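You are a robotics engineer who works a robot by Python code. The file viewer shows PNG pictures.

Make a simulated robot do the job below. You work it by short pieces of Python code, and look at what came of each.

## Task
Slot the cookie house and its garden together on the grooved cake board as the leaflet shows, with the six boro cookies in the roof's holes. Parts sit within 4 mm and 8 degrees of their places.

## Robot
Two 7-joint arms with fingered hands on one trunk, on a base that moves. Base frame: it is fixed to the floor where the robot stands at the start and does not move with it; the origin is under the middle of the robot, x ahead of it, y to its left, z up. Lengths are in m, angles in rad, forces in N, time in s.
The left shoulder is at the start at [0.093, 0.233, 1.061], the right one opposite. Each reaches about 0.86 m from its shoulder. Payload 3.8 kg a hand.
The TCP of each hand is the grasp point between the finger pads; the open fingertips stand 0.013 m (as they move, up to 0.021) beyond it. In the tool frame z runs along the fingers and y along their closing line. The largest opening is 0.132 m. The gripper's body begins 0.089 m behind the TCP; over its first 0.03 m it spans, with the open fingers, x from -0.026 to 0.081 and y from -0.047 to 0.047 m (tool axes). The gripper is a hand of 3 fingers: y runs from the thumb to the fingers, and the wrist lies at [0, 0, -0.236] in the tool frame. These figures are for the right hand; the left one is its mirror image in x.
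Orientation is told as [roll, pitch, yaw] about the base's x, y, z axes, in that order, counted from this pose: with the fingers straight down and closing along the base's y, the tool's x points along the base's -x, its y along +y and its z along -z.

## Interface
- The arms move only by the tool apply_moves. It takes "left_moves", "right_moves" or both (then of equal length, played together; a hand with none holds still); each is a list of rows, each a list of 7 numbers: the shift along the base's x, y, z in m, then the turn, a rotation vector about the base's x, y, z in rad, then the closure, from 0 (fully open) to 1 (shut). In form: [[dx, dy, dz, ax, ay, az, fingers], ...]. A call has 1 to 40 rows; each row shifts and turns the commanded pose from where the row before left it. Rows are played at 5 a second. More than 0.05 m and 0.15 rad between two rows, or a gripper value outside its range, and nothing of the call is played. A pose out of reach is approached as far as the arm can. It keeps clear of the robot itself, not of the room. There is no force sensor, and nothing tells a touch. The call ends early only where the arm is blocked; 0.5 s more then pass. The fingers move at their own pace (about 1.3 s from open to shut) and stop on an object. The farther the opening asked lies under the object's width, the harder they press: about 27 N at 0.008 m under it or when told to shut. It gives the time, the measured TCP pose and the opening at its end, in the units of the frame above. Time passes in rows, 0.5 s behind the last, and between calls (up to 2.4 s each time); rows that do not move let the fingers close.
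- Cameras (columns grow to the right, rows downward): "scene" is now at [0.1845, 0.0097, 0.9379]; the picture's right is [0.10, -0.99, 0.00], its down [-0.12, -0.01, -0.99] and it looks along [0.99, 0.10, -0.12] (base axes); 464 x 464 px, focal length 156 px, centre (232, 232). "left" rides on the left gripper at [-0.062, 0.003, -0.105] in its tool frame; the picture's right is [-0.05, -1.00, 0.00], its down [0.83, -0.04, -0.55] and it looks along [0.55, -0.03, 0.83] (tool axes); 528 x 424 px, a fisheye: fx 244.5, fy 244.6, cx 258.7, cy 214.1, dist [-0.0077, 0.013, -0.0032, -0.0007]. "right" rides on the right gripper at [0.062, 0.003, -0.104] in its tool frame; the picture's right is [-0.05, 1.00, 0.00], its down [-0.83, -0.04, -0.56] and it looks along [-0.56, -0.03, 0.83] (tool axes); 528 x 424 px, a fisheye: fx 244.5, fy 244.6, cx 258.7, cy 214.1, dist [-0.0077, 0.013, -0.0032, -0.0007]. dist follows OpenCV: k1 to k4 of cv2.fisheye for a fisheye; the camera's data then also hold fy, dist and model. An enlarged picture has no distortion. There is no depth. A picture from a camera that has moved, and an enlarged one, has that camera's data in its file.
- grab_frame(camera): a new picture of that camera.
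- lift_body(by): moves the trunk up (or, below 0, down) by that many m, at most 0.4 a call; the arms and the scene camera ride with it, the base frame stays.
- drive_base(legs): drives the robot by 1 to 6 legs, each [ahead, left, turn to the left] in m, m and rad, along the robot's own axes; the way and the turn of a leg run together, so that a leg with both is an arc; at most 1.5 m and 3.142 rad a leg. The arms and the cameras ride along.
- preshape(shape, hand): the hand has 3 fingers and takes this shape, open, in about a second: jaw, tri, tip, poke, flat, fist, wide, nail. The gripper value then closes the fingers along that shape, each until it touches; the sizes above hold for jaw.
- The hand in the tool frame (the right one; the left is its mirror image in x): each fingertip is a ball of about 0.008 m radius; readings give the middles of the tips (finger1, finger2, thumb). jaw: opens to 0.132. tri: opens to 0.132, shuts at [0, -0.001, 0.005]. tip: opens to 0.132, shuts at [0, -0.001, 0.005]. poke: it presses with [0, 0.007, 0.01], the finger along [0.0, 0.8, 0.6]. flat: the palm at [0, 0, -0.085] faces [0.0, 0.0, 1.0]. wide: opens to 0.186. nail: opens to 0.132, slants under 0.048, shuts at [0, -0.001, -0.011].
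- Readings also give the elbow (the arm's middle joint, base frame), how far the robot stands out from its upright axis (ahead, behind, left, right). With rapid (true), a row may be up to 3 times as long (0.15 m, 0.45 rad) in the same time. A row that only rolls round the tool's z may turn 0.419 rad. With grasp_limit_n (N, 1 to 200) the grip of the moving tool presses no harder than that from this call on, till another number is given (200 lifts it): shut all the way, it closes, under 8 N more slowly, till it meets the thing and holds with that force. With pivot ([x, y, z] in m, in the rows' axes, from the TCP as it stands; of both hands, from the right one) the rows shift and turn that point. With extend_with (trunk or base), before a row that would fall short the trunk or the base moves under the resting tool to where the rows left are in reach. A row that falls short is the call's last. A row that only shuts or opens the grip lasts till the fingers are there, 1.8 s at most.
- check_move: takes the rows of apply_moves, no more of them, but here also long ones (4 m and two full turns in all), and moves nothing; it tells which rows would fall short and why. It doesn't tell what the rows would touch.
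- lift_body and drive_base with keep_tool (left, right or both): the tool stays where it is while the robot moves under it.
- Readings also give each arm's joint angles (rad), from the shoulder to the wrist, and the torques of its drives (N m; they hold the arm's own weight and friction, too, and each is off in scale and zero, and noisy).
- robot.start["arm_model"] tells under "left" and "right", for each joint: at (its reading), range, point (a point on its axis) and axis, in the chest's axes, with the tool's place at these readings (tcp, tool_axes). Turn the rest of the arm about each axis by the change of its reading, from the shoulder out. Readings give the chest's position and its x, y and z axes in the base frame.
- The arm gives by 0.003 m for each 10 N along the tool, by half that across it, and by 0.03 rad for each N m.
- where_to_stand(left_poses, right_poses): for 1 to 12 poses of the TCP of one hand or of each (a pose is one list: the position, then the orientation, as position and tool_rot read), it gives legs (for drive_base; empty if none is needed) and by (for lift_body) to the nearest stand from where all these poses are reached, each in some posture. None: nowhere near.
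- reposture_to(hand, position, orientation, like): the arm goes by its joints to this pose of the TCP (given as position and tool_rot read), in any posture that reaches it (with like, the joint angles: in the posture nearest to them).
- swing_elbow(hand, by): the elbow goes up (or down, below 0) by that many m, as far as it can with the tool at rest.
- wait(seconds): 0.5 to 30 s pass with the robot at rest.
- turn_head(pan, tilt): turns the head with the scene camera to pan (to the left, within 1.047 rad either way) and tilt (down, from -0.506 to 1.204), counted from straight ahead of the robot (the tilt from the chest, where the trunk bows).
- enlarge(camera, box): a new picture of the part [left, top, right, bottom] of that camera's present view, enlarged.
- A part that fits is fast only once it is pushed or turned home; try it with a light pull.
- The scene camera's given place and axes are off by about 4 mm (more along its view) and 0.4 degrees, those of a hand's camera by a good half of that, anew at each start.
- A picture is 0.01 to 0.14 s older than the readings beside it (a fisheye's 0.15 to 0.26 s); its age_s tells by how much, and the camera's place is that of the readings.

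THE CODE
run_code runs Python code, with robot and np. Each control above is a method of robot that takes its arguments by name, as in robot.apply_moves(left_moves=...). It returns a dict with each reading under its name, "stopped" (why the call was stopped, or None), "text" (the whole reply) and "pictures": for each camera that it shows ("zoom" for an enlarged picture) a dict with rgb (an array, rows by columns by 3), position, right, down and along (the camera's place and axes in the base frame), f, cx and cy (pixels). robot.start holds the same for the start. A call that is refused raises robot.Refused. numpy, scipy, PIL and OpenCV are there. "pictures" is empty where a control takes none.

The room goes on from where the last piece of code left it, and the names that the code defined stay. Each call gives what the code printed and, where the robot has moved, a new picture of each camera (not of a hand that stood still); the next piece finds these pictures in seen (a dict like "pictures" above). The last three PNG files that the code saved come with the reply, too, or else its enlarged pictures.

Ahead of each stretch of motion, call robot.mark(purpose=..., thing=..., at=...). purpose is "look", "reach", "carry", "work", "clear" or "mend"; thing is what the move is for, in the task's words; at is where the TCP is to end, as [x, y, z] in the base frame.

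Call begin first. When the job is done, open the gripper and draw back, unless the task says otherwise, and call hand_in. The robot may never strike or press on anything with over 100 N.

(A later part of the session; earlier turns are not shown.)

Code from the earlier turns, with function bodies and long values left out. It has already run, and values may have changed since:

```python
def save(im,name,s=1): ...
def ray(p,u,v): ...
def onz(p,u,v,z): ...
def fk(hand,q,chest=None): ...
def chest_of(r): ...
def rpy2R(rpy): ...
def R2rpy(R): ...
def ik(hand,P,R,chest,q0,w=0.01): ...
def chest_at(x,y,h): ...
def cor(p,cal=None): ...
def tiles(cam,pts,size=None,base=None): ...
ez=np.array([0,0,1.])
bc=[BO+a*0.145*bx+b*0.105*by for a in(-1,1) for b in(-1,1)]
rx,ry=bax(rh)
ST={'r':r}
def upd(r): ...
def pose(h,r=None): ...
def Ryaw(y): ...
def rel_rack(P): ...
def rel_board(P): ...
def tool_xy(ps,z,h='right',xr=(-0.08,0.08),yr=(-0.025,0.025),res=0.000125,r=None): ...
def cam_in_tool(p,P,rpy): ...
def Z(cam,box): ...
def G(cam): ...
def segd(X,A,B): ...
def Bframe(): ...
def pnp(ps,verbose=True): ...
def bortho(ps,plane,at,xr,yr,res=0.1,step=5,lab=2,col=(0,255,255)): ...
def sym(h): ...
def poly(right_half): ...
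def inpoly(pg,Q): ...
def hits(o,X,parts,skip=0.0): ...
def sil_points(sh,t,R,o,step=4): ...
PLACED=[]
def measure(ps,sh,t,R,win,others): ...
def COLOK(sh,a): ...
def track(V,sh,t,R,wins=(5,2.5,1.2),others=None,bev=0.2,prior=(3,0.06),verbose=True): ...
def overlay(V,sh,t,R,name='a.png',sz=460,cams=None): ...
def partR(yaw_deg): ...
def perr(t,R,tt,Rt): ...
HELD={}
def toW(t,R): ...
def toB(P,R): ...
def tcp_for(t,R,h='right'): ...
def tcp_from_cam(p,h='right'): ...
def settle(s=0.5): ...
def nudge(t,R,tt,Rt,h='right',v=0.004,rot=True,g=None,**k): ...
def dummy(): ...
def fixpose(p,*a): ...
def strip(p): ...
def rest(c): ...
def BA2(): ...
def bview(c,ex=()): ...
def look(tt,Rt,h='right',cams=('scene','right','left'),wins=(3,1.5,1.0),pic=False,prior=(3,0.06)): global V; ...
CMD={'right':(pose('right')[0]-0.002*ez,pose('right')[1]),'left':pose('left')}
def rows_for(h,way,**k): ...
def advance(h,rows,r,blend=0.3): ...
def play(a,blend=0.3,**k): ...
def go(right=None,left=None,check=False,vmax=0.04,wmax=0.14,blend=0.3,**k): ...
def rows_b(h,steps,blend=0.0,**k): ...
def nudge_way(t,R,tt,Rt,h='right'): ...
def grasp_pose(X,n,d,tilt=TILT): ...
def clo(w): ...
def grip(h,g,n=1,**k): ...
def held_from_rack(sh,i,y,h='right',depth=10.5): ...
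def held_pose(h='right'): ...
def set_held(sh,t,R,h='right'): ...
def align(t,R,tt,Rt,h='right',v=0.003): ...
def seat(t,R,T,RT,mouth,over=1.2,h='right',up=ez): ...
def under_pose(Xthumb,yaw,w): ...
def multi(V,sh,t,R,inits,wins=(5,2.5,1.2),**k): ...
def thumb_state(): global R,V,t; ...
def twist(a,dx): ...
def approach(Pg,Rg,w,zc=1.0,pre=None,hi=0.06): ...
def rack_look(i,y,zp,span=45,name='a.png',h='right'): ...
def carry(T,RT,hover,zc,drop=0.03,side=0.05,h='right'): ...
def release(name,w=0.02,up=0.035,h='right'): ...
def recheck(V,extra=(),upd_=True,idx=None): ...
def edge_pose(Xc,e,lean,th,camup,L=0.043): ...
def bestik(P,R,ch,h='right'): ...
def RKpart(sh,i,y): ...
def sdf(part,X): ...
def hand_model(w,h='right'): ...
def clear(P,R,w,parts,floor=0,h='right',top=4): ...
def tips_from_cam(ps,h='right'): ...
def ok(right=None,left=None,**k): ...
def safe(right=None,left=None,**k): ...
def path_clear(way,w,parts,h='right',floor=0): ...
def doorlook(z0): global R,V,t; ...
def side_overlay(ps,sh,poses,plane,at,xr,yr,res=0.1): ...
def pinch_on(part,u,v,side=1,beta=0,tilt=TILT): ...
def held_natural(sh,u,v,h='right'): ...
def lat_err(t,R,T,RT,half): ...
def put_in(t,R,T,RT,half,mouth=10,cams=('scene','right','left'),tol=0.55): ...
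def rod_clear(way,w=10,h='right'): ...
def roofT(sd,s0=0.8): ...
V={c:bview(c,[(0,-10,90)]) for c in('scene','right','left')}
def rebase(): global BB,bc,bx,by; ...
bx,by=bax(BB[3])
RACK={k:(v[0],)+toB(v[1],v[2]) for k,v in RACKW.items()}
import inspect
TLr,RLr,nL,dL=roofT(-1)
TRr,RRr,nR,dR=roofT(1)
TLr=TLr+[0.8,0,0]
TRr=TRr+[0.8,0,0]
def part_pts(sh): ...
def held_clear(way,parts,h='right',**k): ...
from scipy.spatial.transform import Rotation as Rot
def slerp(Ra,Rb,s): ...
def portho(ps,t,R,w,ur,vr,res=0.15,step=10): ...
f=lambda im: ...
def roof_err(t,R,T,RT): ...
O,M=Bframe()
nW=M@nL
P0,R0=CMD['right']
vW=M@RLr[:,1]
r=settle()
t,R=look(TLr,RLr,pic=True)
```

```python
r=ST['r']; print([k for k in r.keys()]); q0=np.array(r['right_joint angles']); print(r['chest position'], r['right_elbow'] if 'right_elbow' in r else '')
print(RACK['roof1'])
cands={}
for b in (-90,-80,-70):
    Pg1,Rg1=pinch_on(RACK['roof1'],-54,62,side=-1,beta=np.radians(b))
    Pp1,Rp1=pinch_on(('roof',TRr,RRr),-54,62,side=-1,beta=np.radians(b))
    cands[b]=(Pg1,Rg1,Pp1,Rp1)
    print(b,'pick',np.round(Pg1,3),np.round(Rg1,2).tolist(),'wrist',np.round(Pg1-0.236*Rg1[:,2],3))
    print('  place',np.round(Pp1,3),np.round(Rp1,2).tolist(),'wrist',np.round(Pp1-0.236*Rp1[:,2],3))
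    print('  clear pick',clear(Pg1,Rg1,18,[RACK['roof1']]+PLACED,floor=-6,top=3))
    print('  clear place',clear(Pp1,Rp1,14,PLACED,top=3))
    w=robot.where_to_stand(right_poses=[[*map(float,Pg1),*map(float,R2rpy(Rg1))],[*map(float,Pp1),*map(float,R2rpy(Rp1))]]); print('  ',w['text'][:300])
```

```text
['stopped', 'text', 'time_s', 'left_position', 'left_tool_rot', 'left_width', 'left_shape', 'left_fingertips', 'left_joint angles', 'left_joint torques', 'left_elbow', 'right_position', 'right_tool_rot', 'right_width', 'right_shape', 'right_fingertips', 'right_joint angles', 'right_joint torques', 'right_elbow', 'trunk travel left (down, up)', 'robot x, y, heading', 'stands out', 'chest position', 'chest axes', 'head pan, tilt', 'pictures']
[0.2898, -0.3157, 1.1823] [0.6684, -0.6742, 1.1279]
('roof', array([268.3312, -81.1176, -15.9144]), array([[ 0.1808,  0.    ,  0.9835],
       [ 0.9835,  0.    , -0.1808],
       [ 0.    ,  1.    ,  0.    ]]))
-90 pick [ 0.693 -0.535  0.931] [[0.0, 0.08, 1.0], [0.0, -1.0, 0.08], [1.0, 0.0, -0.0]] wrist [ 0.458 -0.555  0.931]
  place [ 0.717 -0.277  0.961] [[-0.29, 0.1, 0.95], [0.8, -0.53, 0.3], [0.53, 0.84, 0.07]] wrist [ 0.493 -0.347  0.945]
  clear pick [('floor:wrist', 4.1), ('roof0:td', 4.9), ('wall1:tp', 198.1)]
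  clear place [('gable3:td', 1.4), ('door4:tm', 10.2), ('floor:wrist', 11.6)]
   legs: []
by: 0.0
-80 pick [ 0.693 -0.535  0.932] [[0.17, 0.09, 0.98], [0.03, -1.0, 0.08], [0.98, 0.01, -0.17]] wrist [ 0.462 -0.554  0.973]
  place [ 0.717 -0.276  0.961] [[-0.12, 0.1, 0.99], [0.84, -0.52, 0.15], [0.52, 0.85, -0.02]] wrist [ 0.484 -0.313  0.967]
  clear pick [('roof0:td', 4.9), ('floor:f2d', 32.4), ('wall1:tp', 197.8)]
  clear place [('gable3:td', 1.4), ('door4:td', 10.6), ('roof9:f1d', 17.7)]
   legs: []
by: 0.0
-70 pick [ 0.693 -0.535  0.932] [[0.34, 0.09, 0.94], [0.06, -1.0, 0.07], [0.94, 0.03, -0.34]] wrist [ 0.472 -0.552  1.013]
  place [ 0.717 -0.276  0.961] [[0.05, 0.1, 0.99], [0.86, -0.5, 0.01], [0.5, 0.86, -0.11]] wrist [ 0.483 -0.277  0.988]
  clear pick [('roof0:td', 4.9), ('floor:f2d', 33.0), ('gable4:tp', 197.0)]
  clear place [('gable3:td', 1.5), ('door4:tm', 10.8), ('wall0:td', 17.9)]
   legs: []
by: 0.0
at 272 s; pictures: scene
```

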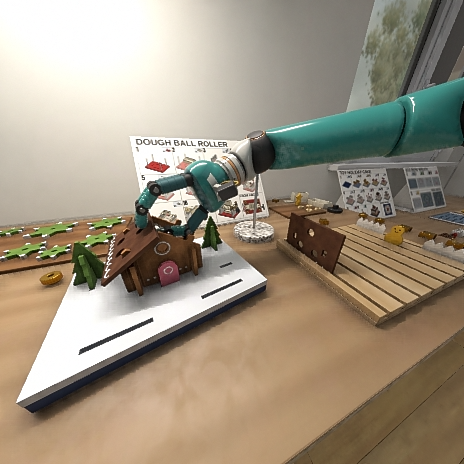

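```python
xb,yb,hb=r['robot x, y, heading']; print(xb,yb,hb,r['stands out'])
def iktrack(poses,ch,q0,h='right',n=6):
    q=q0.copy(); out=[]; P,R=poses[0]; worst=9; werr=0
    for Pn,Rn in poses[1:]:
        for s in np.linspace(0,1,n+1)[1:]:
            q,e,er,m=ik(h,P*(1-s)+Pn*s,slerp(R,Rn,s),ch,q); worst=min(worst,m); werr=max(werr,e+er*0.1)
        out.append(np.round(q,2)); P,R=Pn,Rn
    return out,round(worst,2),round(werr,4)
for b in (-85,-70):
    Pg1,Rg1=pinch_on(RACK['roof1'],-56.5,62,side=-1,beta=np.radians(b))
    Pp1,Rp1=pinch_on(('roof',TRr,RRr),-56.5,62,side=-1,beta=np.radians(b))
    for back,left in ((0,0),(0.1,0),(0.18,0),(0.1,0.1),(0.25,0)):
        ch=chest_at(xb-back*np.cos(hb)-left*np.sin(hb),yb-back*np.sin(hb)+left*np.cos(hb),hb)
        print('beta',b,'back',back,left)
        for q,m in bestik(Pg1,Rg1,ch):
            o,wst,we=iktrack([(Pg1,Rg1),(Pg1+0.06*ez,Rg1),(Pp1+0.04*ez,Rp1),(Pp1,Rp1)],ch,q)
            print('   ',np.round(q,2),round(m,2),'->',o[-1],wst,we,'elbow',np.round(fk('right',q,ch)[2][3],2),np.round(fk('right',o[-1],ch)[2][3],2))
```

```text
0.3058 -0.3131 0.202 [0.541, 0.28, 0.549, 0.492]
beta -85 back 0 0
    [ 1.01  1.18 -2.19  2.51  2.13  2.01  0.54] 0.0 -> [ 0.1   0.22 -0.92  2.19  1.93  1.03 -1.5 ] 0.0 0.0312 elbow [ 0.6  -0.77  1.11] [ 0.38 -0.59  0.86]
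    [-0.4   0.87 -0.51  2.5   2.02  0.94 -0.03] 0.01 -> [ 0.1   0.22 -0.92  2.19  1.93  1.03 -1.5 ] 0.0 0.0262 elbow [ 0.29 -0.8   0.99] [ 0.38 -0.59  0.86]
    [-0.63  0.07 -0.08  2.49 -0.18 -0.27  1.82] 0.03 -> [ 0.1   0.22 -0.92  2.19 -1.21 -1.03  1.64] 0.0 0.0262 elbow [ 0.16 -0.6   0.93] [ 0.38 -0.59  0.86]
beta -85 back 0.1 0
    [ 0.73  1.27 -1.5   2.36 -0.79 -1.54 -2.73] 0.16 -> [ 2.04  0.01 -2.54  1.97  0.44 -1.84 -2.69] 0.0 0.0022 elbow [ 0.46 -0.82  1.09] [ 0.54 -0.36  1.25]
    [-0.05  0.87 -0.52  2.33  2.31  0.98 -0.13] 0.18 -> [ 0.36  0.23 -0.79  1.98  2.13  1.   -1.44] 0.02 0.0 elbow [ 0.29 -0.81  0.96] [ 0.37 -0.59  0.87]
    [-0.26  0.12 -0.04  2.32 -0.26 -0.48  1.92] 0.19 -> [ 0.36  0.23 -0.79  1.98 -1.01 -1.01  1.7 ] 0.03 0.0 elbow [ 0.18 -0.62  0.87] [ 0.37 -0.59  0.87]
beta -85 back 0.18 0
    [ 1.03  1.21 -1.67  2.16 -0.61 -1.46 -2.6 ] 0.36 -> [ 1.95  0.18 -2.49  1.74  0.25 -1.64 -2.9 ] 0.07 0.0 elbow [ 0.43 -0.8   1.12] [ 0.49 -0.43  1.24]
    [ 0.21  0.87 -0.58  2.13  2.44  0.97 -0.12] 0.38 -> [ 0.53  0.22 -0.7   1.74  2.22  0.92 -1.37] 0.23 0.0 elbow [ 0.29 -0.8   0.96] [ 0.35 -0.59  0.89]
    [-0.    0.13 -0.01  2.12 -0.25 -0.53  1.92] 0.39 -> [ 0.55  0.24 -0.72  1.74 -0.92 -0.94  1.79] 0.25 0.0 elbow [ 0.18 -0.63  0.86] [ 0.35 -0.59  0.9 ]
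beta -85 back 0.1 0.1
    [ 0.49  1.53 -1.29  2.26 -0.88 -1.26 -2.48] 0.25 -> [ 1.86  0.4  -2.57  2.12  0.01 -1.96 -2.87] 0.0 0.0 elbow [ 0.38 -0.77  1.15] [ 0.58 -0.39  1.23]
    [-0.11  1.29 -0.51  2.24  2.26  0.94  0.38] 0.27 -> [ 0.28  0.51 -0.67  2.12  2.27  0.93 -1.36] 0.11 0.0 elbow [ 0.29 -0.77  1.08] [ 0.35 -0.59  0.9 ]
    [-0.25  0.24  0.24  2.23  0.31 -0.41  1.59] 0.28 -> [ 0.16  0.33 -0.52  2.12 -0.85 -0.75  1.58] 0.12 0.0 elbow [ 0.17 -0.57  0.88] [ 0.3  -0.55  0.87]
beta -85 back 0.25 0
    [ 1.2   1.13 -1.74  1.94 -0.5  -1.33 -2.51] 0.49 -> [ 1.86  0.24 -2.44  1.48  0.15 -1.43 -3.  ] 0.0 0.0 elbow [ 0.4  -0.78  1.14] [ 0.44 -0.47  1.22]
    [ 0.39  0.83 -0.61  1.92  2.52  0.9  -0.11] 0.34 -> [ 0.68  0.18 -0.62  1.48  2.23  0.8  -1.29] 0.16 0.0 elbow [ 0.27 -0.79  0.97] [ 0.32 -0.57  0.92]
    [ 0.2   0.13  0.04  1.91 -0.24 -0.52  1.91] 0.53 -> [ 0.71  0.22 -0.67  1.48 -0.89 -0.84  1.89] 0.48 0.0 elbow [ 0.18 -0.63  0.86] [ 0.33 -0.58  0.93]
beta -70 back 0 0
beta -70 back 0.1 0
    [ 1.17  1.36 -1.83  2.49 -0.38 -1.51 -2.66] 0.03 -> [ 2.15 -0.03 -2.43  1.91  0.79 -1.66 -2.78] 0.0 0.0251 elbow [ 0.5  -0.8   1.17] [ 0.52 -0.35  1.28]
    [ 0.12  1.04 -0.55  2.46  2.8   1.22 -0.27] 0.05 -> [ 0.41  0.05 -0.77  1.91  2.11  1.29 -1.59] 0.0 0.0211 elbow [ 0.35 -0.83  1.  ] [ 0.37 -0.53  0.87]
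    [-0.12  0.23 -0.04  2.45 -0.12 -1.    1.87] 0.07 -> [ 0.45  0.08 -0.8   1.92 -1.01 -1.33  1.58] 0.0 0.0204 elbow [ 0.23 -0.65  0.87] [ 0.38 -0.54  0.88]
beta -70 back 0.18 0
    [ 1.37  1.28 -1.89  2.26 -0.22 -1.34 -2.59] 0.26 -> [ 2.06  0.08 -2.44  1.68  0.65 -1.51 -2.96] 0.04 0.0 elbow [ 0.45 -0.79  1.2 ] [ 0.47 -0.39  1.26]
    [ 0.12  0.23 -0.01  2.22 -0.1  -1.01  1.87] 0.29 -> [ 0.65  0.12 -0.74  1.68 -0.86 -1.28  1.69] 0.19 0.0 elbow [ 0.23 -0.65  0.87] [ 0.37 -0.54  0.91]
beta -70 back 0.1 0.1
    [ 0.83  1.69 -1.52  2.39 -0.51 -1.1  -2.57] 0.13 -> [ 2.07  0.19 -2.57  2.11  0.55 -1.76 -2.68] 0.0 0.0038 elbow [ 0.39 -0.76  1.21] [ 0.54 -0.31  1.28]
    [ 0.65  1.68 -1.32  2.38  2.65  1.08  0.52] 0.13 -> [ 0.27  0.22 -0.6   2.11  2.27  1.15 -1.67] 0.0 0.0035 elbow [ 0.38 -0.77  1.2 ] [ 0.33 -0.51  0.87]
    [-0.16  0.34  0.28  2.35  0.3  -0.89  1.7 ] 0.16 -> [ 0.28  0.23 -0.6   2.11 -0.87 -1.15  1.47] 0.02 0.0 elbow [ 0.2  -0.6   0.89] [ 0.33 -0.51  0.87]
beta -70 back 0.25 0
    [ 1.48  1.19 -1.93  2.02 -0.12 -1.18 -2.56] 0.44 -> [ 2.03  0.03 -2.57  1.41  0.68 -1.27 -3.  ] 0.0 0.0003 elbow [ 0.41 -0.77  1.21] [ 0.4  -0.4   1.25]
    [ 0.31  0.23  0.01  1.99 -0.09 -0.97  1.87] 0.52 -> [ 0.84  0.14 -0.73  1.41 -0.76 -1.19  1.82] 0.43 0.0 elbow [ 0.22 -0.65  0.88] [ 0.35 -0.54  0.95]
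at 272 s; pictures: none, as the robot has not moved
```

```python
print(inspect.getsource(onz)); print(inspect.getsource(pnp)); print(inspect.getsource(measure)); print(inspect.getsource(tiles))
s=seen['scene']
for px in ((463,305),(380,385),(300,463)): print(np.round(onz(s,px,0.861),3))
print('left cam',np.round(rel_board(V['left'][0]['position'])))
```

```text
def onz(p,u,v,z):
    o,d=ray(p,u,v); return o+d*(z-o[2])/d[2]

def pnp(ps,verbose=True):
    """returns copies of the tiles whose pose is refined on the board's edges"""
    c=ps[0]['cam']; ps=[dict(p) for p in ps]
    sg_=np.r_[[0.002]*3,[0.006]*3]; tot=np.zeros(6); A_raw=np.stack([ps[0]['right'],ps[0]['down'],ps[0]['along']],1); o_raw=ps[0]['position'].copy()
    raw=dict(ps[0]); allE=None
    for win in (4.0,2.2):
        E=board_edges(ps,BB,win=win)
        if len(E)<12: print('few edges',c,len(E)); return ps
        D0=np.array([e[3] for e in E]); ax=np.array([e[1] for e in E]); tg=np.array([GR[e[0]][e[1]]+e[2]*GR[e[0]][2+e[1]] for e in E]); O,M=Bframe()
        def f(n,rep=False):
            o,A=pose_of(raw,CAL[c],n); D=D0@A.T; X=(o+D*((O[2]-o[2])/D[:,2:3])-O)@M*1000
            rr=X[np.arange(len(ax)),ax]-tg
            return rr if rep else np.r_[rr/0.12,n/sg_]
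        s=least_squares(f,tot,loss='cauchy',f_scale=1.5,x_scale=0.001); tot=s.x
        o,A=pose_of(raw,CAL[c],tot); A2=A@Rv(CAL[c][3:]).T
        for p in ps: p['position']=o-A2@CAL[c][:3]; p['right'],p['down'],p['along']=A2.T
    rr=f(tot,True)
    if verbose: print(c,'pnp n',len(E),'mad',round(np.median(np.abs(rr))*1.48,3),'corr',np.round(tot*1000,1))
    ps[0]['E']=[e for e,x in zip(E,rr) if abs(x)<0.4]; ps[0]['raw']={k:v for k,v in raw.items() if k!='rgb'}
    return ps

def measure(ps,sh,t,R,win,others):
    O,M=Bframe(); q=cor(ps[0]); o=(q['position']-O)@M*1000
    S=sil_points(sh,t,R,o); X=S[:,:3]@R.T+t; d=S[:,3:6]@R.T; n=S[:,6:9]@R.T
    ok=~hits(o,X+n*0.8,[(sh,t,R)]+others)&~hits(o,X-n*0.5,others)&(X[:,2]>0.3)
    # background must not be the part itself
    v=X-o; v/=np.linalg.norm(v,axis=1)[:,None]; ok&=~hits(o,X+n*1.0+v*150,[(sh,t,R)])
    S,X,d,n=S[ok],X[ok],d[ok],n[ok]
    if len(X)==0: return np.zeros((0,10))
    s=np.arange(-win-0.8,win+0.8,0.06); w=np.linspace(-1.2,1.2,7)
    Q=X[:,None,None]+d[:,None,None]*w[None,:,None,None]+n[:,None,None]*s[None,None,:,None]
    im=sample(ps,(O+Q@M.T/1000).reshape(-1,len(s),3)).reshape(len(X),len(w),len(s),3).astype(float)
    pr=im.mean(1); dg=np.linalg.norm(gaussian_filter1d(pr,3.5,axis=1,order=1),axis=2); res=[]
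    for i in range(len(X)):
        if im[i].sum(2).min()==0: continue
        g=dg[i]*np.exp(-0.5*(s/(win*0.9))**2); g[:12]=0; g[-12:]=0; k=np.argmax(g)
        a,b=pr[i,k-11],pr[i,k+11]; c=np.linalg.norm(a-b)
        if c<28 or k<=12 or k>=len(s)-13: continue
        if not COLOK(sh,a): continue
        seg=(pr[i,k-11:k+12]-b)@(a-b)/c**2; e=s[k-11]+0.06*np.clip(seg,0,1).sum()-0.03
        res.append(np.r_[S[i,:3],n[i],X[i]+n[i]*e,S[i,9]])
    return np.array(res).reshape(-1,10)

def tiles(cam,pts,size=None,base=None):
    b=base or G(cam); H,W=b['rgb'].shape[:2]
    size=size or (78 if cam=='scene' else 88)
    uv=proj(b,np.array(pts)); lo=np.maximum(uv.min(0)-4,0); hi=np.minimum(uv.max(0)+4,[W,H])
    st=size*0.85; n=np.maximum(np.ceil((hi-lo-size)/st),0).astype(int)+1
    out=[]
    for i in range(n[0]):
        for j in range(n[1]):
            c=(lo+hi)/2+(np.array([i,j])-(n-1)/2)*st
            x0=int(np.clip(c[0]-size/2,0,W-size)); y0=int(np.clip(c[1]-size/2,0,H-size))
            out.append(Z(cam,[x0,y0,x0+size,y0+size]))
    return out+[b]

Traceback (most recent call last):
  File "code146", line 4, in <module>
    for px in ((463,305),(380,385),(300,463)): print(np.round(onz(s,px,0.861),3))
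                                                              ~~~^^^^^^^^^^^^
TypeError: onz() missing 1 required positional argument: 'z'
at 272 s; pictures: none, as the robot has not moved
```

```python
s=seen['scene']
for px in ((463,305),(380,385),(300,463)): print(np.round(onz(s,*px,0.861),3))
print('left cam',np.round(rel_board(V['left'][0]['position'])))
P0,R0=CMD['right']; O,M=Bframe(); vW=M@RLr[:,1]; nW=M@nL
way=[(P0+0.008*vW-0.0005*nW,None,None,0.004),(P0+0.028*vW-0.0005*nW,None,None,0.012),(P0+0.05*vW+0.03*ez,None,None,0.025),(P0+0.06*vW+0.07*ez-0.03*by,None,None,0.03)]
print(ok(right=way),path_clear(way,14,PLACED),rod_clear(way))
BETA=np.radians(-84); UP,VP=-56.5,62
Pg1,Rg1=pinch_on(RACK['roof1'],UP,VP,side=-1,beta=BETA); Pp1,Rp1=pinch_on(('roof',TRr,RRr),UP,VP,side=-1,beta=BETA)
back=0.2; ch=chest_at(xb-back*np.cos(hb),yb-back*np.sin(hb),hb); ch0=chest_at(xb,yb,hb)
qa,*_=ik('right',way[-1][0],R0,ch0,q0); print(np.round(qa,2))
Ppre=Pg1-0.05*Rg1[:,2]+0.012*ez
for seed in ([0.25,0.87,-0.58,2.1,2.44,0.97,-0.12],[0.6,1.1,-1.0,2.1,2.3,1.2,0]):
    qb,e,er,m=ik('right',Ppre,Rg1,ch,np.array(seed),w=0.001); print(np.round(qb,2),e,m)
    for s_ in np.linspace(0,1,9):
        P_,R_,pts=fk('right',qa*(1-s_)+qb*s_,ch); print('  ',np.round(P_,3),np.round(R_[:,2],2),'el',np.round(pts[3],2),clear(P_,R_,20,PLACED+[RACK['roof1']],floor=-6,top=1))
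```

```text
[ 0.597 -0.701  0.861]
[ 0.546 -0.474  0.861]
[ 0.522 -0.367  0.861]
left cam [-294. -117.  259.]
9 every row is in reach
True [('wall0:tp', 1.6), ('roof9:td', 3.0), ('wall0:tm', 5.5), ('gable3:f1d', 19.4)] 24
[ 0.9   0.84 -0.39  1.75  2.02 -1.31 -0.89]
[ 0.15  0.89 -0.55  2.27  2.49  1.04 -0.19] 3.9776138383430754e-08 0.24534712616723864
   [ 0.549 -0.327  1.073] [-0.3   0.85 -0.44] el [ 0.44 -0.73  1.05] [('floor:tp', 158.2)]
   [ 0.559 -0.304  1.084] [-0.19  0.95 -0.24] el [ 0.42 -0.74  1.03] [('roof10:wrist', 154.2)]
   [ 0.576 -0.297  1.095] [-0.03  1.   -0.05] el [ 0.4  -0.75  1.02] [('roof10:wrist', 135.2)]
   [ 0.6   -0.306  1.101] [0.18 0.98 0.11] el [ 0.38 -0.77  1.  ] [('roof10:wrist', 127.5)]
   [ 0.626 -0.33   1.095] [0.4  0.89 0.2 ] el [ 0.36 -0.78  0.99] [('floor:wrist', 120.4)]
   [ 0.65  -0.368  1.077] [0.62 0.75 0.23] el [ 0.33 -0.79  0.98] [('floor:wrist', 96.1)]
   [ 0.664 -0.418  1.044] [0.81 0.56 0.17] el [ 0.31 -0.8   0.97] [('floor:wrist', 75.5)]
   [ 0.663 -0.477  0.999] [0.94 0.33 0.06] el [ 0.28 -0.81  0.97] [('roof10:f2m', 39.9)]
   [ 0.641 -0.54   0.949] [ 0.99  0.08 -0.1 ] el [ 0.25 -0.82  0.97] [('roof10:f1d', 35.6)]
[ 0.15  0.89 -0.55  2.27  2.49  1.04 -0.19] 3.979806568612168e-08 0.24534751377463193
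   [ 0.549 -0.327  1.073] [-0.3   0.85 -0.44] el [ 0.44 -0.73  1.05] [('floor:tp', 158.2)]
   [ 0.559 -0.304  1.084] [-0.19  0.95 -0.24] el [ 0.42 -0.74  1.03] [('roof10:wrist', 154.2)]
   [ 0.576 -0.297  1.095] [-0.03  1.   -0.05] el [ 0.4  -0.75  1.02] [('roof10:wrist', 135.2)]
   [ 0.6   -0.306  1.101] [0.18 0.98 0.11] el [ 0.38 -0.77  1.  ] [('roof10:wrist', 127.5)]
   [ 0.626 -0.33   1.095] [0.4  0.89 0.2 ] el [ 0.36 -0.78  0.99] [('floor:wrist', 120.4)]
   [ 0.65  -0.368  1.077] [0.62 0.75 0.23] el [ 0.33 -0.79  0.98] [('floor:wrist', 96.1)]
   [ 0.664 -0.418  1.044] [0.81 0.56 0.17] el [ 0.31 -0.8   0.97] [('floor:wrist', 75.5)]
   [ 0.663 -0.477  0.999] [0.94 0.33 0.06] el [ 0.28 -0.81  0.97] [('roof10:f2m', 39.9)]
   [ 0.641 -0.54   0.949] [ 0.99  0.08 -0.1 ] el [ 0.25 -0.82  0.97] [('roof10:f1d', 35.6)]
at 272 s; pictures: scene
```

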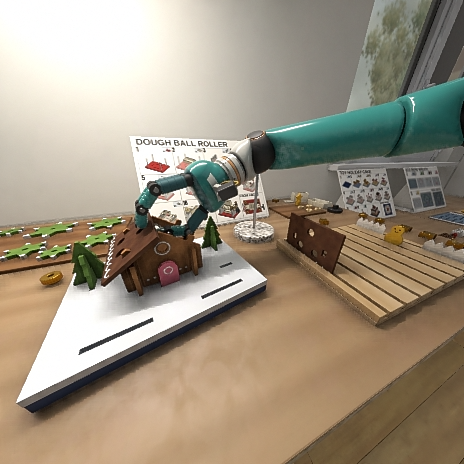

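```python
way=[(P0+0.008*vW-0.0004*nW,None,None,0.004),(P0+0.028*vW-0.0004*nW,None,None,0.012),(P0+0.04*vW+0.03*ez-0.005*by,None,None,0.025),(P0+0.04*vW+0.065*ez-0.035*by,None,None,0.03)]
print(path_clear(way,14,PLACED),rod_clear(way))
robot.mark(purpose='clear',thing='roof',at=list(way[-1][0]))
safe(right=way); settle()
V={c:bview(c,[(-80,-40,40),(0,95,95),(0,-40,95),(-80,95,45)]) for c in ('scene','left')}
recheck(V)
print(ST['r']['right_joint angles'])
```

```text
[('wall0:tp', 1.6), ('roof9:td', 2.9), ('wall0:tm', 5.6), ('gable3:f1d', 19.5)] 24
9 every row is in reach
right meas-cmd [-1.3 -0.7  0.7] [1096.  194.  303.] w 0.0147 q [ 1.25  1.14 -1.06  1.78  2.48 -0.91 -1.19] 
wall [ 43.06  30.56 -10.1 ] drot [-0.09 -0.06  0.05] up [0.001 0.003 1.   ] inl 42
wall [-42.17  30.73  -9.93] drot [-0.4   0.   -0.32] up [-0.002  0.006  1.   ] inl 23
gable [-0.26 69.24  1.33] drot [-0.75  0.98 -0.09] up [0.011 0.014 1.   ] inl 32
gable [  0.27 -10.09   0.37] drot [-0.5   0.31  0.25] up [0.007 0.015 1.   ] inl 57
door [  0.68 -22.73 -10.03] drot [0.01 0.12 0.  ] up [ 0.002 -0.     1.   ] inl 29
treeL [-106.38   50.26   -9.98] drot [ 0.06 -0.27 -1.65] up [-0.006 -0.01   1.   ] inl 29
treeL [106.62  50.    -9.61] drot [-0.59  0.86  0.23] up [ 0.005 -0.001  1.   ] inl 18
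treeU [-107.18   50.43    0.61] drot [-0.09  0.88  1.17] up [-0.     0.001  1.   ] inl 53
treeU [107.32  49.27   0.53] drot [-0.1   0.08  0.32] up [0.007 0.007 1.   ] inl 50
roof [-75.74  29.69  41.51] drot [-0.12  0.02  0.04] up [0.841 0.002 0.541] inl 138
[1.246, 1.14, -1.061, 1.782, 2.485, -0.908, -1.189]
at 275 s; pictures: scene, right, 3850_zoom.png, 3851_zoom.png, 3852_zoom.png
```

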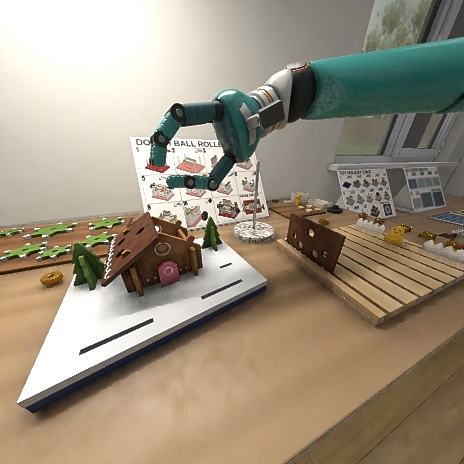

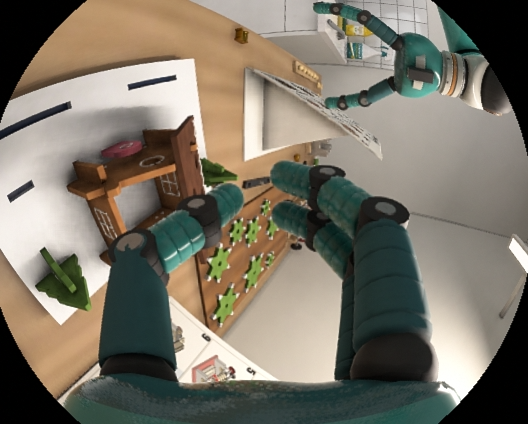

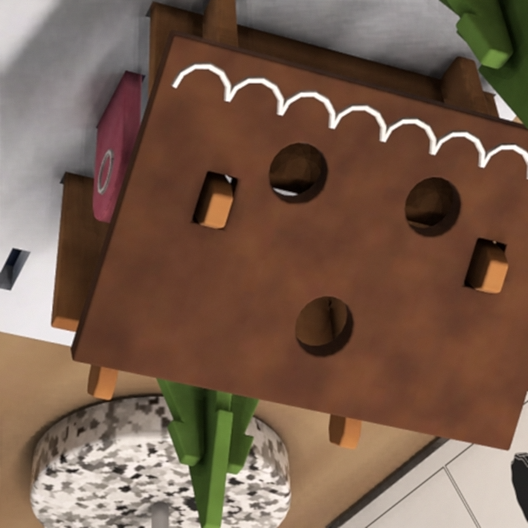

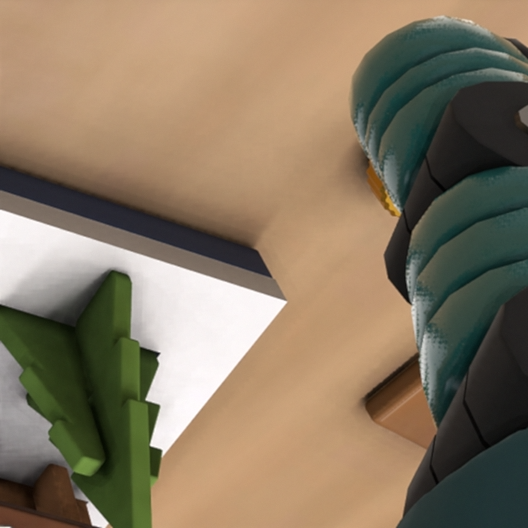

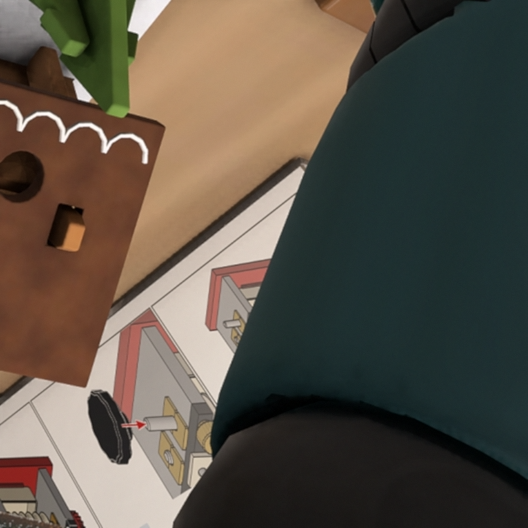

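```python
V['right']=bview('right',[(-80,-40,40),(0,95,95),(0,-40,95),(60,75,75)])
recheck(V,idx=[0,2,3,9])
Vs={'scene':pnp(tiles('scene',bc+[toW(RACK['roof1'][1]+RACK['roof1'][2]@np.array(p_),np.eye(3))[0] for p_ in ([-64,0,0],[64,0,0],[-64,87,0],[64,87,0])],base=rest('scene')),False)}
tr1,Rr1=track(Vs,'roof',RACK['roof1'][1],RACK['roof1'][2],(4,2,1),prior=(2,0.03))
print(np.round(tr1-RACK['roof1'][1],2),np.round(np.degrees(Rot.from_matrix(Rr1@RACK['roof1'][2].T).as_rotvec()),2), np.round(rel_rack(toW(tr1,Rr1)[0]),1))
overlay(Vs,'roof',tr1,Rr1)
```

```text
wall [ 43.01  30.61 -10.14] drot [0.02 0.07 0.04] up [0.002 0.003 1.   ] inl 64
gable [ 0.04 70.24  0.92] drot [ 0.44 -0.01  0.59] up [0.011 0.007 1.   ] inl 36
gable [  0.17 -10.3    0.66] drot [ 0.62 -0.34 -0.53] up [0.001 0.004 1.   ] inl 90
roof [-75.71  29.97  41.47] drot [-0.05 -0.07 -0.03] up [0.841 0.002 0.542] inl 169
scene n 58 inl 58 mad 0.03 | sd [1.72 0.86 0.64 0.16 0.3  0.44]
[ 1.49 -0.22 -0.98] [-0.17  0.25 -0.71] [ 18.8 149.6 -11. ]
at 275 s; pictures: a.png
```

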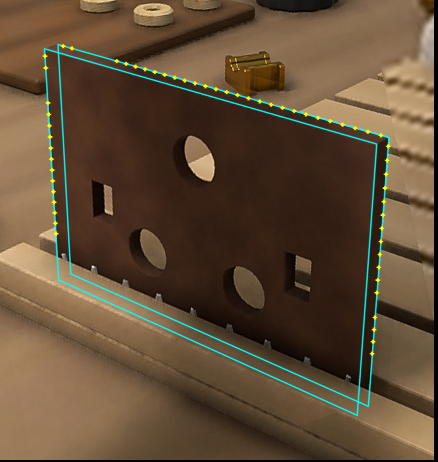

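```python
robot.mark(purpose='reach',thing='roof',at=list(Pg1))
r=upd(robot.drive_base(legs=[[-0.2,0,0]])); print(r['stopped'],r['robot x, y, heading'],r['chest position'])
for h in ('left','right'): CMD[h]=pose(h)
print(r['right_position'],r['right_joint angles'])
On,dh=rebase(); dummy()
```

```text
None [0.1073, -0.3518, 0.2] [0.0917, -0.3566, 1.1832]
[0.5357, -0.314, 1.0568] [1.246, 1.14, -1.061, 1.782, 2.485, -0.908, -1.189]
board moved [ 0.02 -0.05 -0.07] [ 0.2 -0.3  0. ]
at 277 s; pictures: scene, right, left, a.png
```

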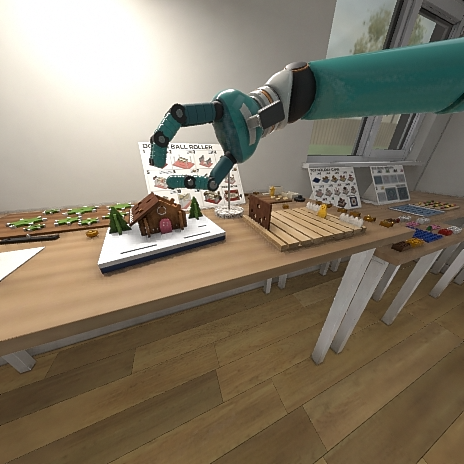

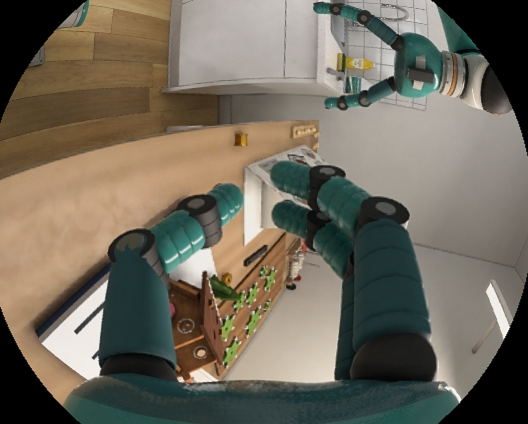

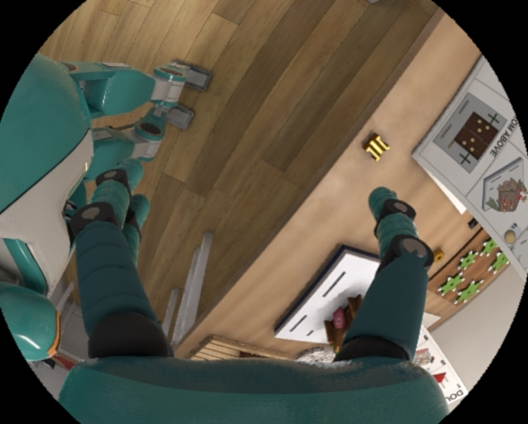

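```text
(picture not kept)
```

```python
ch=chest_of(r); qa=np.array(r['right_joint angles'])
Ppre=Pg1-0.042*Rg1[:,2]+0.008*ez
qb,e,er,m=ik('right',Ppre,Rg1,ch,np.array([0.25,0.87,-0.58,2.1,2.44,0.97,-0.12]),w=0.001); print(np.round(qb,2),e,m)
worst=99
for s_ in np.linspace(0,1,13):
    P_,R_,pts=fk('right',qa*(1-s_)+qb*s_,ch); c_=clear(P_,R_,15,PLACED+[RACK['roof1']],floor=-6,top=1); worst=min(worst,c_[0][1]); print('  ',np.round(P_,3),np.round(R_[:,2],2),'el',np.round(pts[3],2),c_)
if worst>15:
    r=upd(robot.reposture_to(hand='right',position=[*map(float,Ppre)],orientation=[*map(float,R2rpy(Rg1))],like=[*map(float,qb)]))
    print(r['stopped'],r['right_joint angles'],r['time_s']); r=settle(); CMD['right']=pose('right'); print(np.round((CMD['right'][0]-Ppre)*1000,1),r['chest position'])
```

```text
[ 0.19  0.9  -0.57  2.22  2.49  1.02 -0.16] 3.3995183713014226e-08 0.296438965119016
   [ 0.537 -0.313  1.058] [-0.31  0.84 -0.45] el [ 0.45 -0.76  1.17] [('floor:tp', 145.0)]
   [ 0.547 -0.296  1.054] [-0.22  0.91 -0.35] el [ 0.44 -0.77  1.15] [('floor:tp', 135.5)]
   [ 0.559 -0.285  1.051] [-0.11  0.96 -0.26] el [ 0.43 -0.77  1.13] [('floor:tp', 128.4)]
   [ 0.573 -0.281  1.049] [ 0.01  0.98 -0.17] el [ 0.43 -0.77  1.1 ] [('floor:tp', 123.3)]
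   [ 0.59  -0.283  1.047] [ 0.14  0.98 -0.1 ] el [ 0.41 -0.78  1.08] [('roof9:f2d', 118.9)]
   [ 0.607 -0.292  1.043] [ 0.29  0.96 -0.03] el [ 0.4  -0.78  1.06] [('roof9:f2d', 105.8)]
   [ 0.624 -0.309  1.037] [0.43 0.9  0.01] el [ 0.39 -0.79  1.05] [('roof9:f2d', 99.2)]
   [ 0.64  -0.333  1.029] [0.57 0.82 0.04] el [ 0.37 -0.79  1.03] [('floor:wrist', 91.9)]
   [ 0.653 -0.364  1.017] [0.7  0.71 0.05] el [ 0.35 -0.8   1.01] [('floor:wrist', 78.5)]
   [ 0.662 -0.401  1.002] [0.81 0.58 0.04] el [ 0.33 -0.8   1.  ] [('floor:wrist', 66.8)]
   [ 0.665 -0.443  0.985] [0.9  0.43 0.  ] el [ 0.31 -0.81  0.99] [('roof10:f2p', 48.9)]
   [ 0.661 -0.49   0.965] [ 0.96  0.26 -0.04] el [ 0.28 -0.81  0.98] [('roof10:f2d', 21.8)]
   [ 0.649 -0.539  0.944] [ 0.99  0.08 -0.1 ] el [ 0.26 -0.81  0.97] [('roof10:f1d', 27.0)]
None [0.23, 0.99, -0.206, 1.517, 2.616, -0.866, 0.328] 279.9
[ 0.  -1.2 -0.2] [0.0906, -0.3568, 1.1824]
at 280 s; pictures: scene, right
```

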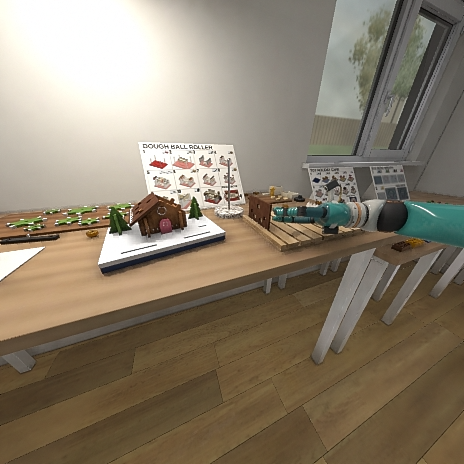

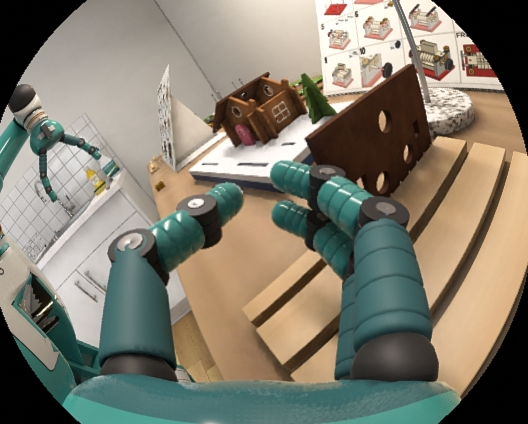

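```python
print(R2rpy(Rg1), r['right_tool_rot']); print(np.round(Rg1,3)); print(np.round(CMD['right'][1],3)); print(np.round(rpy2R(R2rpy(Rg1)),3))
print(np.round(fk('right',np.array(r['right_joint angles']),chest_of(r))[1],3))
print(np.round(fk('right',np.array(r['right_joint angles']),chest_of(r))[2],3))
print(r['text'])
z=robot.enlarge(camera='scene',box=[235,150,395,310])
```

```text
[-1.489   1.1252  2.8488] [-1.493, 1.124, 2.844]
[[ 0.103  0.084  0.991]
 [ 0.017 -0.996  0.083]
 [ 0.995  0.008 -0.104]]
[[ 0.104  0.083  0.991]
 [ 0.015 -0.997  0.082]
 [ 0.994  0.006 -0.105]]
[[ 0.103  0.084  0.991]
 [ 0.017 -0.996  0.083]
 [ 0.995  0.008 -0.104]]
[[ 0.414  0.837  0.359]
 [-0.125 -0.338  0.933]
 [ 0.902 -0.431 -0.035]]
[[ 0.145 -0.523  1.18 ]
 [ 0.163 -0.59   1.18 ]
 [ 0.19  -0.666  1.127]
 [ 0.278 -0.834  1.001]
 [ 0.374 -0.827  0.974]
 [ 0.563 -0.76   0.952]
 [ 0.583 -0.709  0.95 ]]
time_s: 280.4
left_position: [0.3698, -0.0916, 1.038]
left_tool_rot: [0.0, -0.001, 2.23]
left_width: 0.1267
left_shape: jaw
left_fingertips: [[-0.0115, 0.0717, 0.0053], [0.0124, 0.0727, 0.0058], [0.0004, -0.0733, 0.0034]]
left_joint angles: [1.963, 1.398, -1.573, 2.349, -1.236, 1.368, 1.751]
left_joint torques: [12.05, 1.39, 2.97, -3.18, 0.04, 0.17, -0.02]
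left_elbow: [0.2082, 0.1551, 1.3252]
right_position: [0.6491, -0.54, 0.9437]
right_tool_rot: [-1.493, 1.124, 2.844]
right_width: 0.015
right_shape: jaw
right_fingertips: [[0.0126, 0.0155, 0.0048], [-0.0122, 0.015, 0.0053], [-0.0004, -0.0157, 0.0036]]
right_joint angles: [0.23, 0.991, -0.208, 1.517, 2.615, -0.866, 0.328]
right_joint torques: [9.15, 11.46, 5.26, 3.51, 0.59, -0.01, 0.09]
right_elbow: [0.2779, -0.8326, 0.9996]
trunk travel left (down, up): [-0.48, 0.002]
robot x, y, heading: [0.1071, -0.3518, 0.2]
stands out: [0.529, 0.28, 0.549, 0.577]
chest position: [0.0906, -0.3568, 1.1824]
chest axes: [[0.9715, 0.199, -0.1286], [-0.2007, 0.9797, 0.0], [0.1259, 0.0258, 0.9917]]
head pan, tilt: [-0.401, 0.45]
at 280 s; pictures: 3894_zoom.png
```

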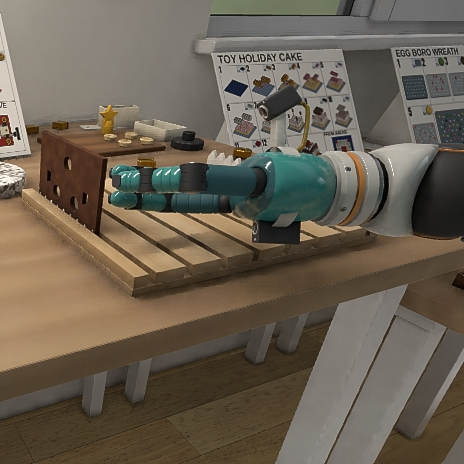

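```python
R0=np.diag([-1.,1,-1])
RREF=np.diag([-1.,1,-1])
def R2rpy(R): return Rot.from_matrix(R@RREF.T).as_euler('xyz')
def rpy2R(rpy): return Rot.from_euler('xyz',rpy).as_matrix()@RREF
import types
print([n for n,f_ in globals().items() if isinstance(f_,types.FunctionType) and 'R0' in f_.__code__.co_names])
for h in ('left','right'): CMD[h]=pose(h)
print(np.round(CMD['right'][1],3),np.round(CMD['left'][1],3))
qa2=np.array(r['right_joint angles']); ch=chest_of(r)
allp=PLACED+list(RACK.values())
print('path that was taken:')
for s_ in np.linspace(0,1,7):
    P_,R_,pts=fk('right',qa*(1-s_)+qa2*s_,ch); print('  ',np.round(P_,3),clear(P_,R_,15,allp,floor=-6,top=2))
print('joint path to the intended pose:')
for s_ in np.linspace(0,1,7):
    P_,R_,pts=fk('right',qa2*(1-s_)+qb*s_,ch); print('  ',np.round(P_,3),clear(P_,R_,15,allp,floor=-6,top=2))
way=[(Ppre,Rg1,clo(0.024),0.03)]
print(ok(right=way),path_clear(way,24,allp,floor=-6))
```

```text
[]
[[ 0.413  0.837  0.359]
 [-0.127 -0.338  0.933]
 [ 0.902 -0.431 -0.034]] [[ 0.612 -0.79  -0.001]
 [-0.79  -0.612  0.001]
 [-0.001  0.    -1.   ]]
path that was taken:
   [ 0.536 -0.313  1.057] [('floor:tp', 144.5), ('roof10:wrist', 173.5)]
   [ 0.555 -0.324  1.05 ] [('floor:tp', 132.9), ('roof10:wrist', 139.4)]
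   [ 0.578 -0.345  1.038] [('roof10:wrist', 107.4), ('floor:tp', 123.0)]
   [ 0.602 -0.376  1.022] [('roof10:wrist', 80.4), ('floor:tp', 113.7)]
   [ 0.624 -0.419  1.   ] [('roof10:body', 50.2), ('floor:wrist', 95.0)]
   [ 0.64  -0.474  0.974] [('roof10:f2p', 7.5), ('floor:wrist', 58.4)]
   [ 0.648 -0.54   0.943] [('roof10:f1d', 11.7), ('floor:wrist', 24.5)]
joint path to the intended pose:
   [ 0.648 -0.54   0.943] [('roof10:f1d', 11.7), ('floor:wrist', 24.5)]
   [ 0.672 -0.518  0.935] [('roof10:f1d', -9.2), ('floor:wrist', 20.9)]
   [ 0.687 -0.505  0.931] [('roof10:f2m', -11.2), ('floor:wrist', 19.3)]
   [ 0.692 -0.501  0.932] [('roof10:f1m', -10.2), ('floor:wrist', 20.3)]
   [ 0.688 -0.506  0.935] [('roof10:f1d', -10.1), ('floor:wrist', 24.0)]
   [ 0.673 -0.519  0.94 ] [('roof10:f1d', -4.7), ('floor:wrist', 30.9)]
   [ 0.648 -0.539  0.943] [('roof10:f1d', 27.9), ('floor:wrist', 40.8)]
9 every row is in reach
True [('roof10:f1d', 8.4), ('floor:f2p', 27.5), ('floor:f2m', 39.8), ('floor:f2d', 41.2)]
at 280 s; pictures: scene
```

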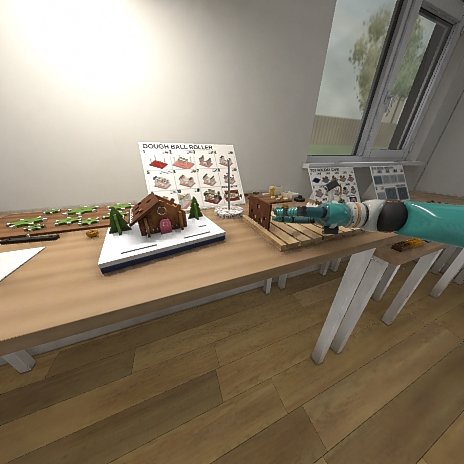

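```python
Pc,Rc=CMD['right']; zf=Rg1[:,2]
way=[(Ppre-0.018*zf+0.004*ez,slerp(Rc,Rg1,0.3),None,0.03),(Ppre-0.018*zf+0.004*ez,slerp(Rc,Rg1,0.75),clo(0.022),0.03),(Ppre+0.008*zf-0.004*ez,Rg1,clo(0.022),0.015)]
print(path_clear(way,22,allp,floor=-6))
robot.mark(purpose='mend',thing='roof',at=list(way[-1][0]))
safe(right=way,wmax=0.11); r=settle()
R1pts=[toW(RACK['roof1'][1]+RACK['roof1'][2]@np.array(p_),np.eye(3))[0] for p_ in ([-64,0,0],[64,0,0],[-64,87,0],[64,87,0])]
print(r['right_joint angles'],r['right_elbow'])
```

```text
[('roof10:f1d', 11.8), ('floor:f2p', 28.7), ('floor:wrist', 36.6), ('floor:f2d', 42.6)]
12 every row is in reach
right meas-cmd [0.6 2.4 0.7] [-3.  4.  1.] w 0.0233 q [ 0.33  1.01 -0.75  2.18  2.5   1.11 -0.  ] 
[0.325, 1.014, -0.75, 2.185, 2.499, 1.114, -0.002] [0.2953, -0.8235, 1.0006]
at 284 s; pictures: scene, right
```

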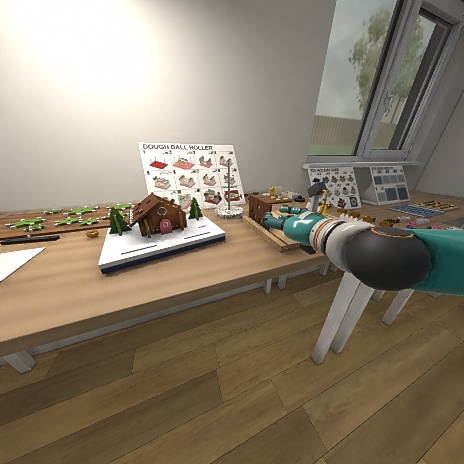

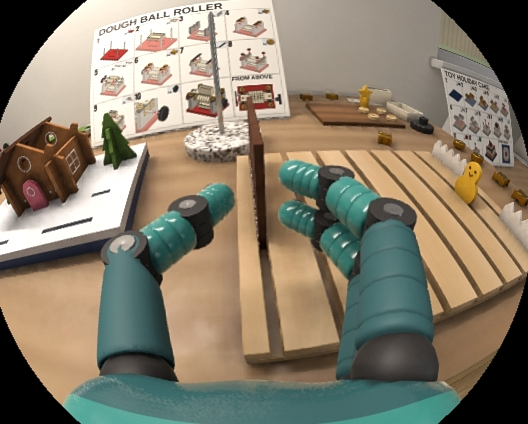

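```python
Vr={'right':tiles('right',R1pts,base=rest('right'))}
Pm,Rm=pose('right',ST['r'])
tr1,Rr1=track(Vr,'roof',RACK['roof1'][1],RACK['roof1'][2],(4,2,1),prior=(3,0.03))
print(np.round(rel_rack(toW(tr1,Rr1)[0]),1),np.round(np.degrees(Rot.from_matrix(Rr1@RACK['roof1'][2].T).as_rotvec()),2))
overlay(Vr,'roof',tr1,Rr1,sz=700)
Pg2,Rg2=pinch_on(('roof',tr1,Rr1),UP,VP,side=-1,beta=BETA)
q_=cor(Vr['right'][0])
print('rel (rack axes) to go', np.round(rel_rack(Pg2)-rel_rack(Pm),1), np.round(rel_rack(Pg1)-rel_rack(Pm),1))
```

```text
right n 61 inl 59 mad 0.03 | sd [0.65 2.72 0.72 0.46 0.13 0.08]
[ 18.3 149.4  -9.7] [-0.54  0.03 -0.22]
rel (rack axes) to go [ 5.5 33.6 -7.4] [ 4.7 33.2 -8.3]
at 284 s; pictures: a.png
```

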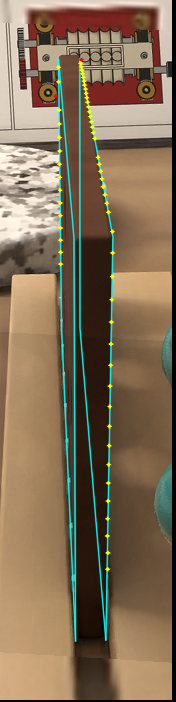

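```python
Pc,Rc=CMD['right']; d=Pg2-Pm; d=d-(d@ry)*ry+ry*((Pg1-Pm)@ry)
robot.mark(purpose='reach',thing='roof',at=list(Pc+d))
way=[(Pc+d-0.02*ry,Rg1,None,0.01),(Pc+d,Rg1,None,0.008)]
print(path_clear(way,22,[('roof',tr1,Rr1)],floor=-6))
safe(right=way,blend=0); r=settle()
Vr={'right':tiles('right',R1pts,base=rest('right'))}
Pm,Rm=pose('right',r)
tr1,Rr1=track(Vr,'roof',tr1,Rr1,(3,1.5,1),prior=(2,0.02))
Pg2,Rg2=pinch_on(('roof',tr1,Rr1),UP,VP,side=-1,beta=BETA)
print(np.round(rel_rack(toW(tr1,Rr1)[0]),1),'to go', np.round(rel_rack(Pg2)-rel_rack(Pm),1), np.round(rel_rack(Pg1)-rel_rack(Pm),1))
a=robot.enlarge(camera='scene',box=[232,175,310,253])['pictures']['zoom']['rgb']
b=robot.enlarge(camera='right',box=[190,100,330,300])['pictures']['zoom']['rgb']
H=max(a.shape[0],b.shape[0]); f=lambda im: np.pad(im,((0,H-im.shape[0]),(0,6),(0,0)))
save(np.hstack([f(a),f(b)]),'a.png')
```

```text
[('roof0:td', 5.5), ('roof0:f1d', 19.2), ('floor:wrist', 29.4)]
5 every row is in reach
right meas-cmd [-0.6  1.5 -0.6] [-1.  6.  2.] w 0.0233 q [ 0.38  0.99 -0.74  2.07  2.52  1.04  0.02] 
right n 54 inl 49 mad 0.07 | sd [1.05 4.88 1.4  1.21 0.29 0.14]
[ 15.2 147.9 -11.2] to go [-1.7 -2.  -2.2] [-0.7  1.   0.3]
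at 286 s; pictures: scene, right, a.png
```

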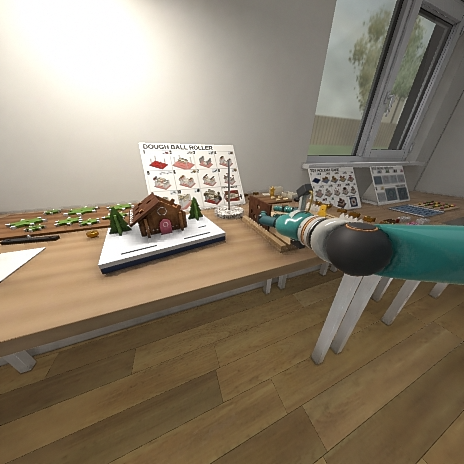

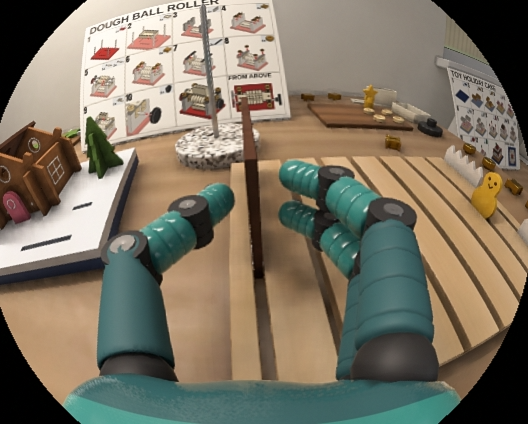

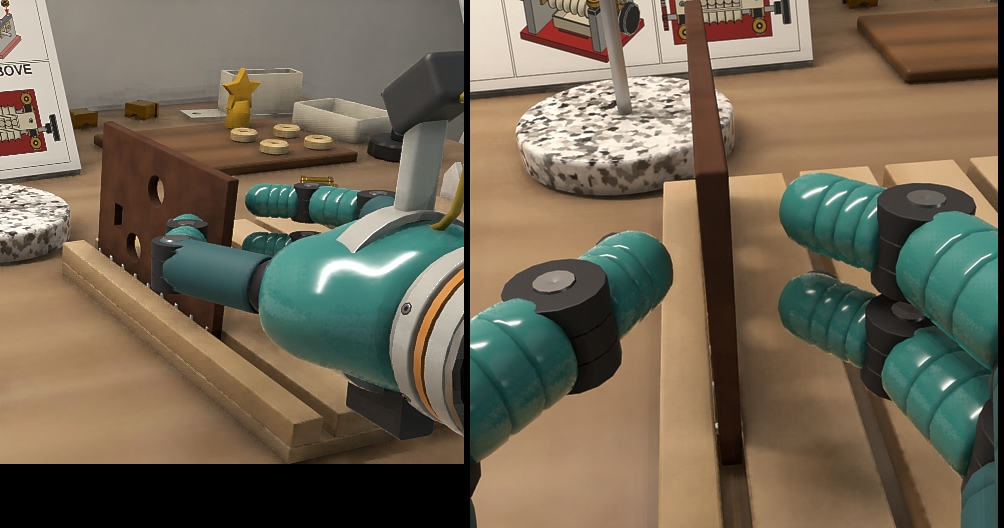

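```python
zb=Z('right',[190,100,330,300]); print(zb['rgb'].shape)
o,d1=ray(zb,713-470,173); o,d2=ray(zb,731.5-470,463)
def at_y(o,d,y): k=(y-rel_rack(o)[1])/((rel_rack(o+d)-rel_rack(o))[1]); return rel_rack(o+k*d)
for y in (82,84,85.5,87,89): a_,b_=at_y(o,d1,y),at_y(o,d2,y); print(y,np.round(a_,1),np.round(b_,1),round(a_[2]-b_[2],1))
Pcam,Rcam=tcp_from_cam(cor(zb)) if False else tcp_from_cam(zb)
for tp in ST['r']['right_fingertips']: print(np.round(rel_rack(Pcam+Rcam@np.array(tp)),1))
dummy()
```

```text
(528, 528, 3)
82 [17.2 82.  78. ] [17.  82.  -5.5] 83.5
84 [17.2 84.  77. ] [17.  84.  -8.4] 85.3
85.5 [17.3 85.5 76.2] [ 17.1  85.5 -10.5] 86.7
87 [17.3 87.  75.4] [ 17.1  87.  -12.7] 88.1
89 [17.4 89.  74.4] [ 17.2  89.  -15.5] 89.9
[39.2 92.2 63.7]
[37.2 89.4 40.1]
[ 0.3 92.  51.2]
at 286 s; pictures: a.png
```

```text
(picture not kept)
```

```python
Pc,Rc=CMD['right']
go(right=[(Pc-0.0019*rx+0.0014*ry,None,None,0.004)],blend=0)
r=grip('right',1.0); r=settle(); print(r['right_width'])
Vr={'right':tiles('right',R1pts,base=rest('right'))}
zb=Z('right',[190,100,330,300]); save(zb,'a.png')
```

```text
right meas-cmd [ 0.3 -0.2  0.6] [-1.  5.  2.] w 0.0233 q [ 0.39  0.98 -0.75  2.07  2.52  1.04  0.01] 
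right meas-cmd [ 0.3 -0.1  0.7] [-2.  8.  2.] w 0.0034 q [ 0.39  0.98 -0.75  2.07  2.52  1.04  0.01] 
0.0036
at 288 s; pictures: scene, right, a.png
```

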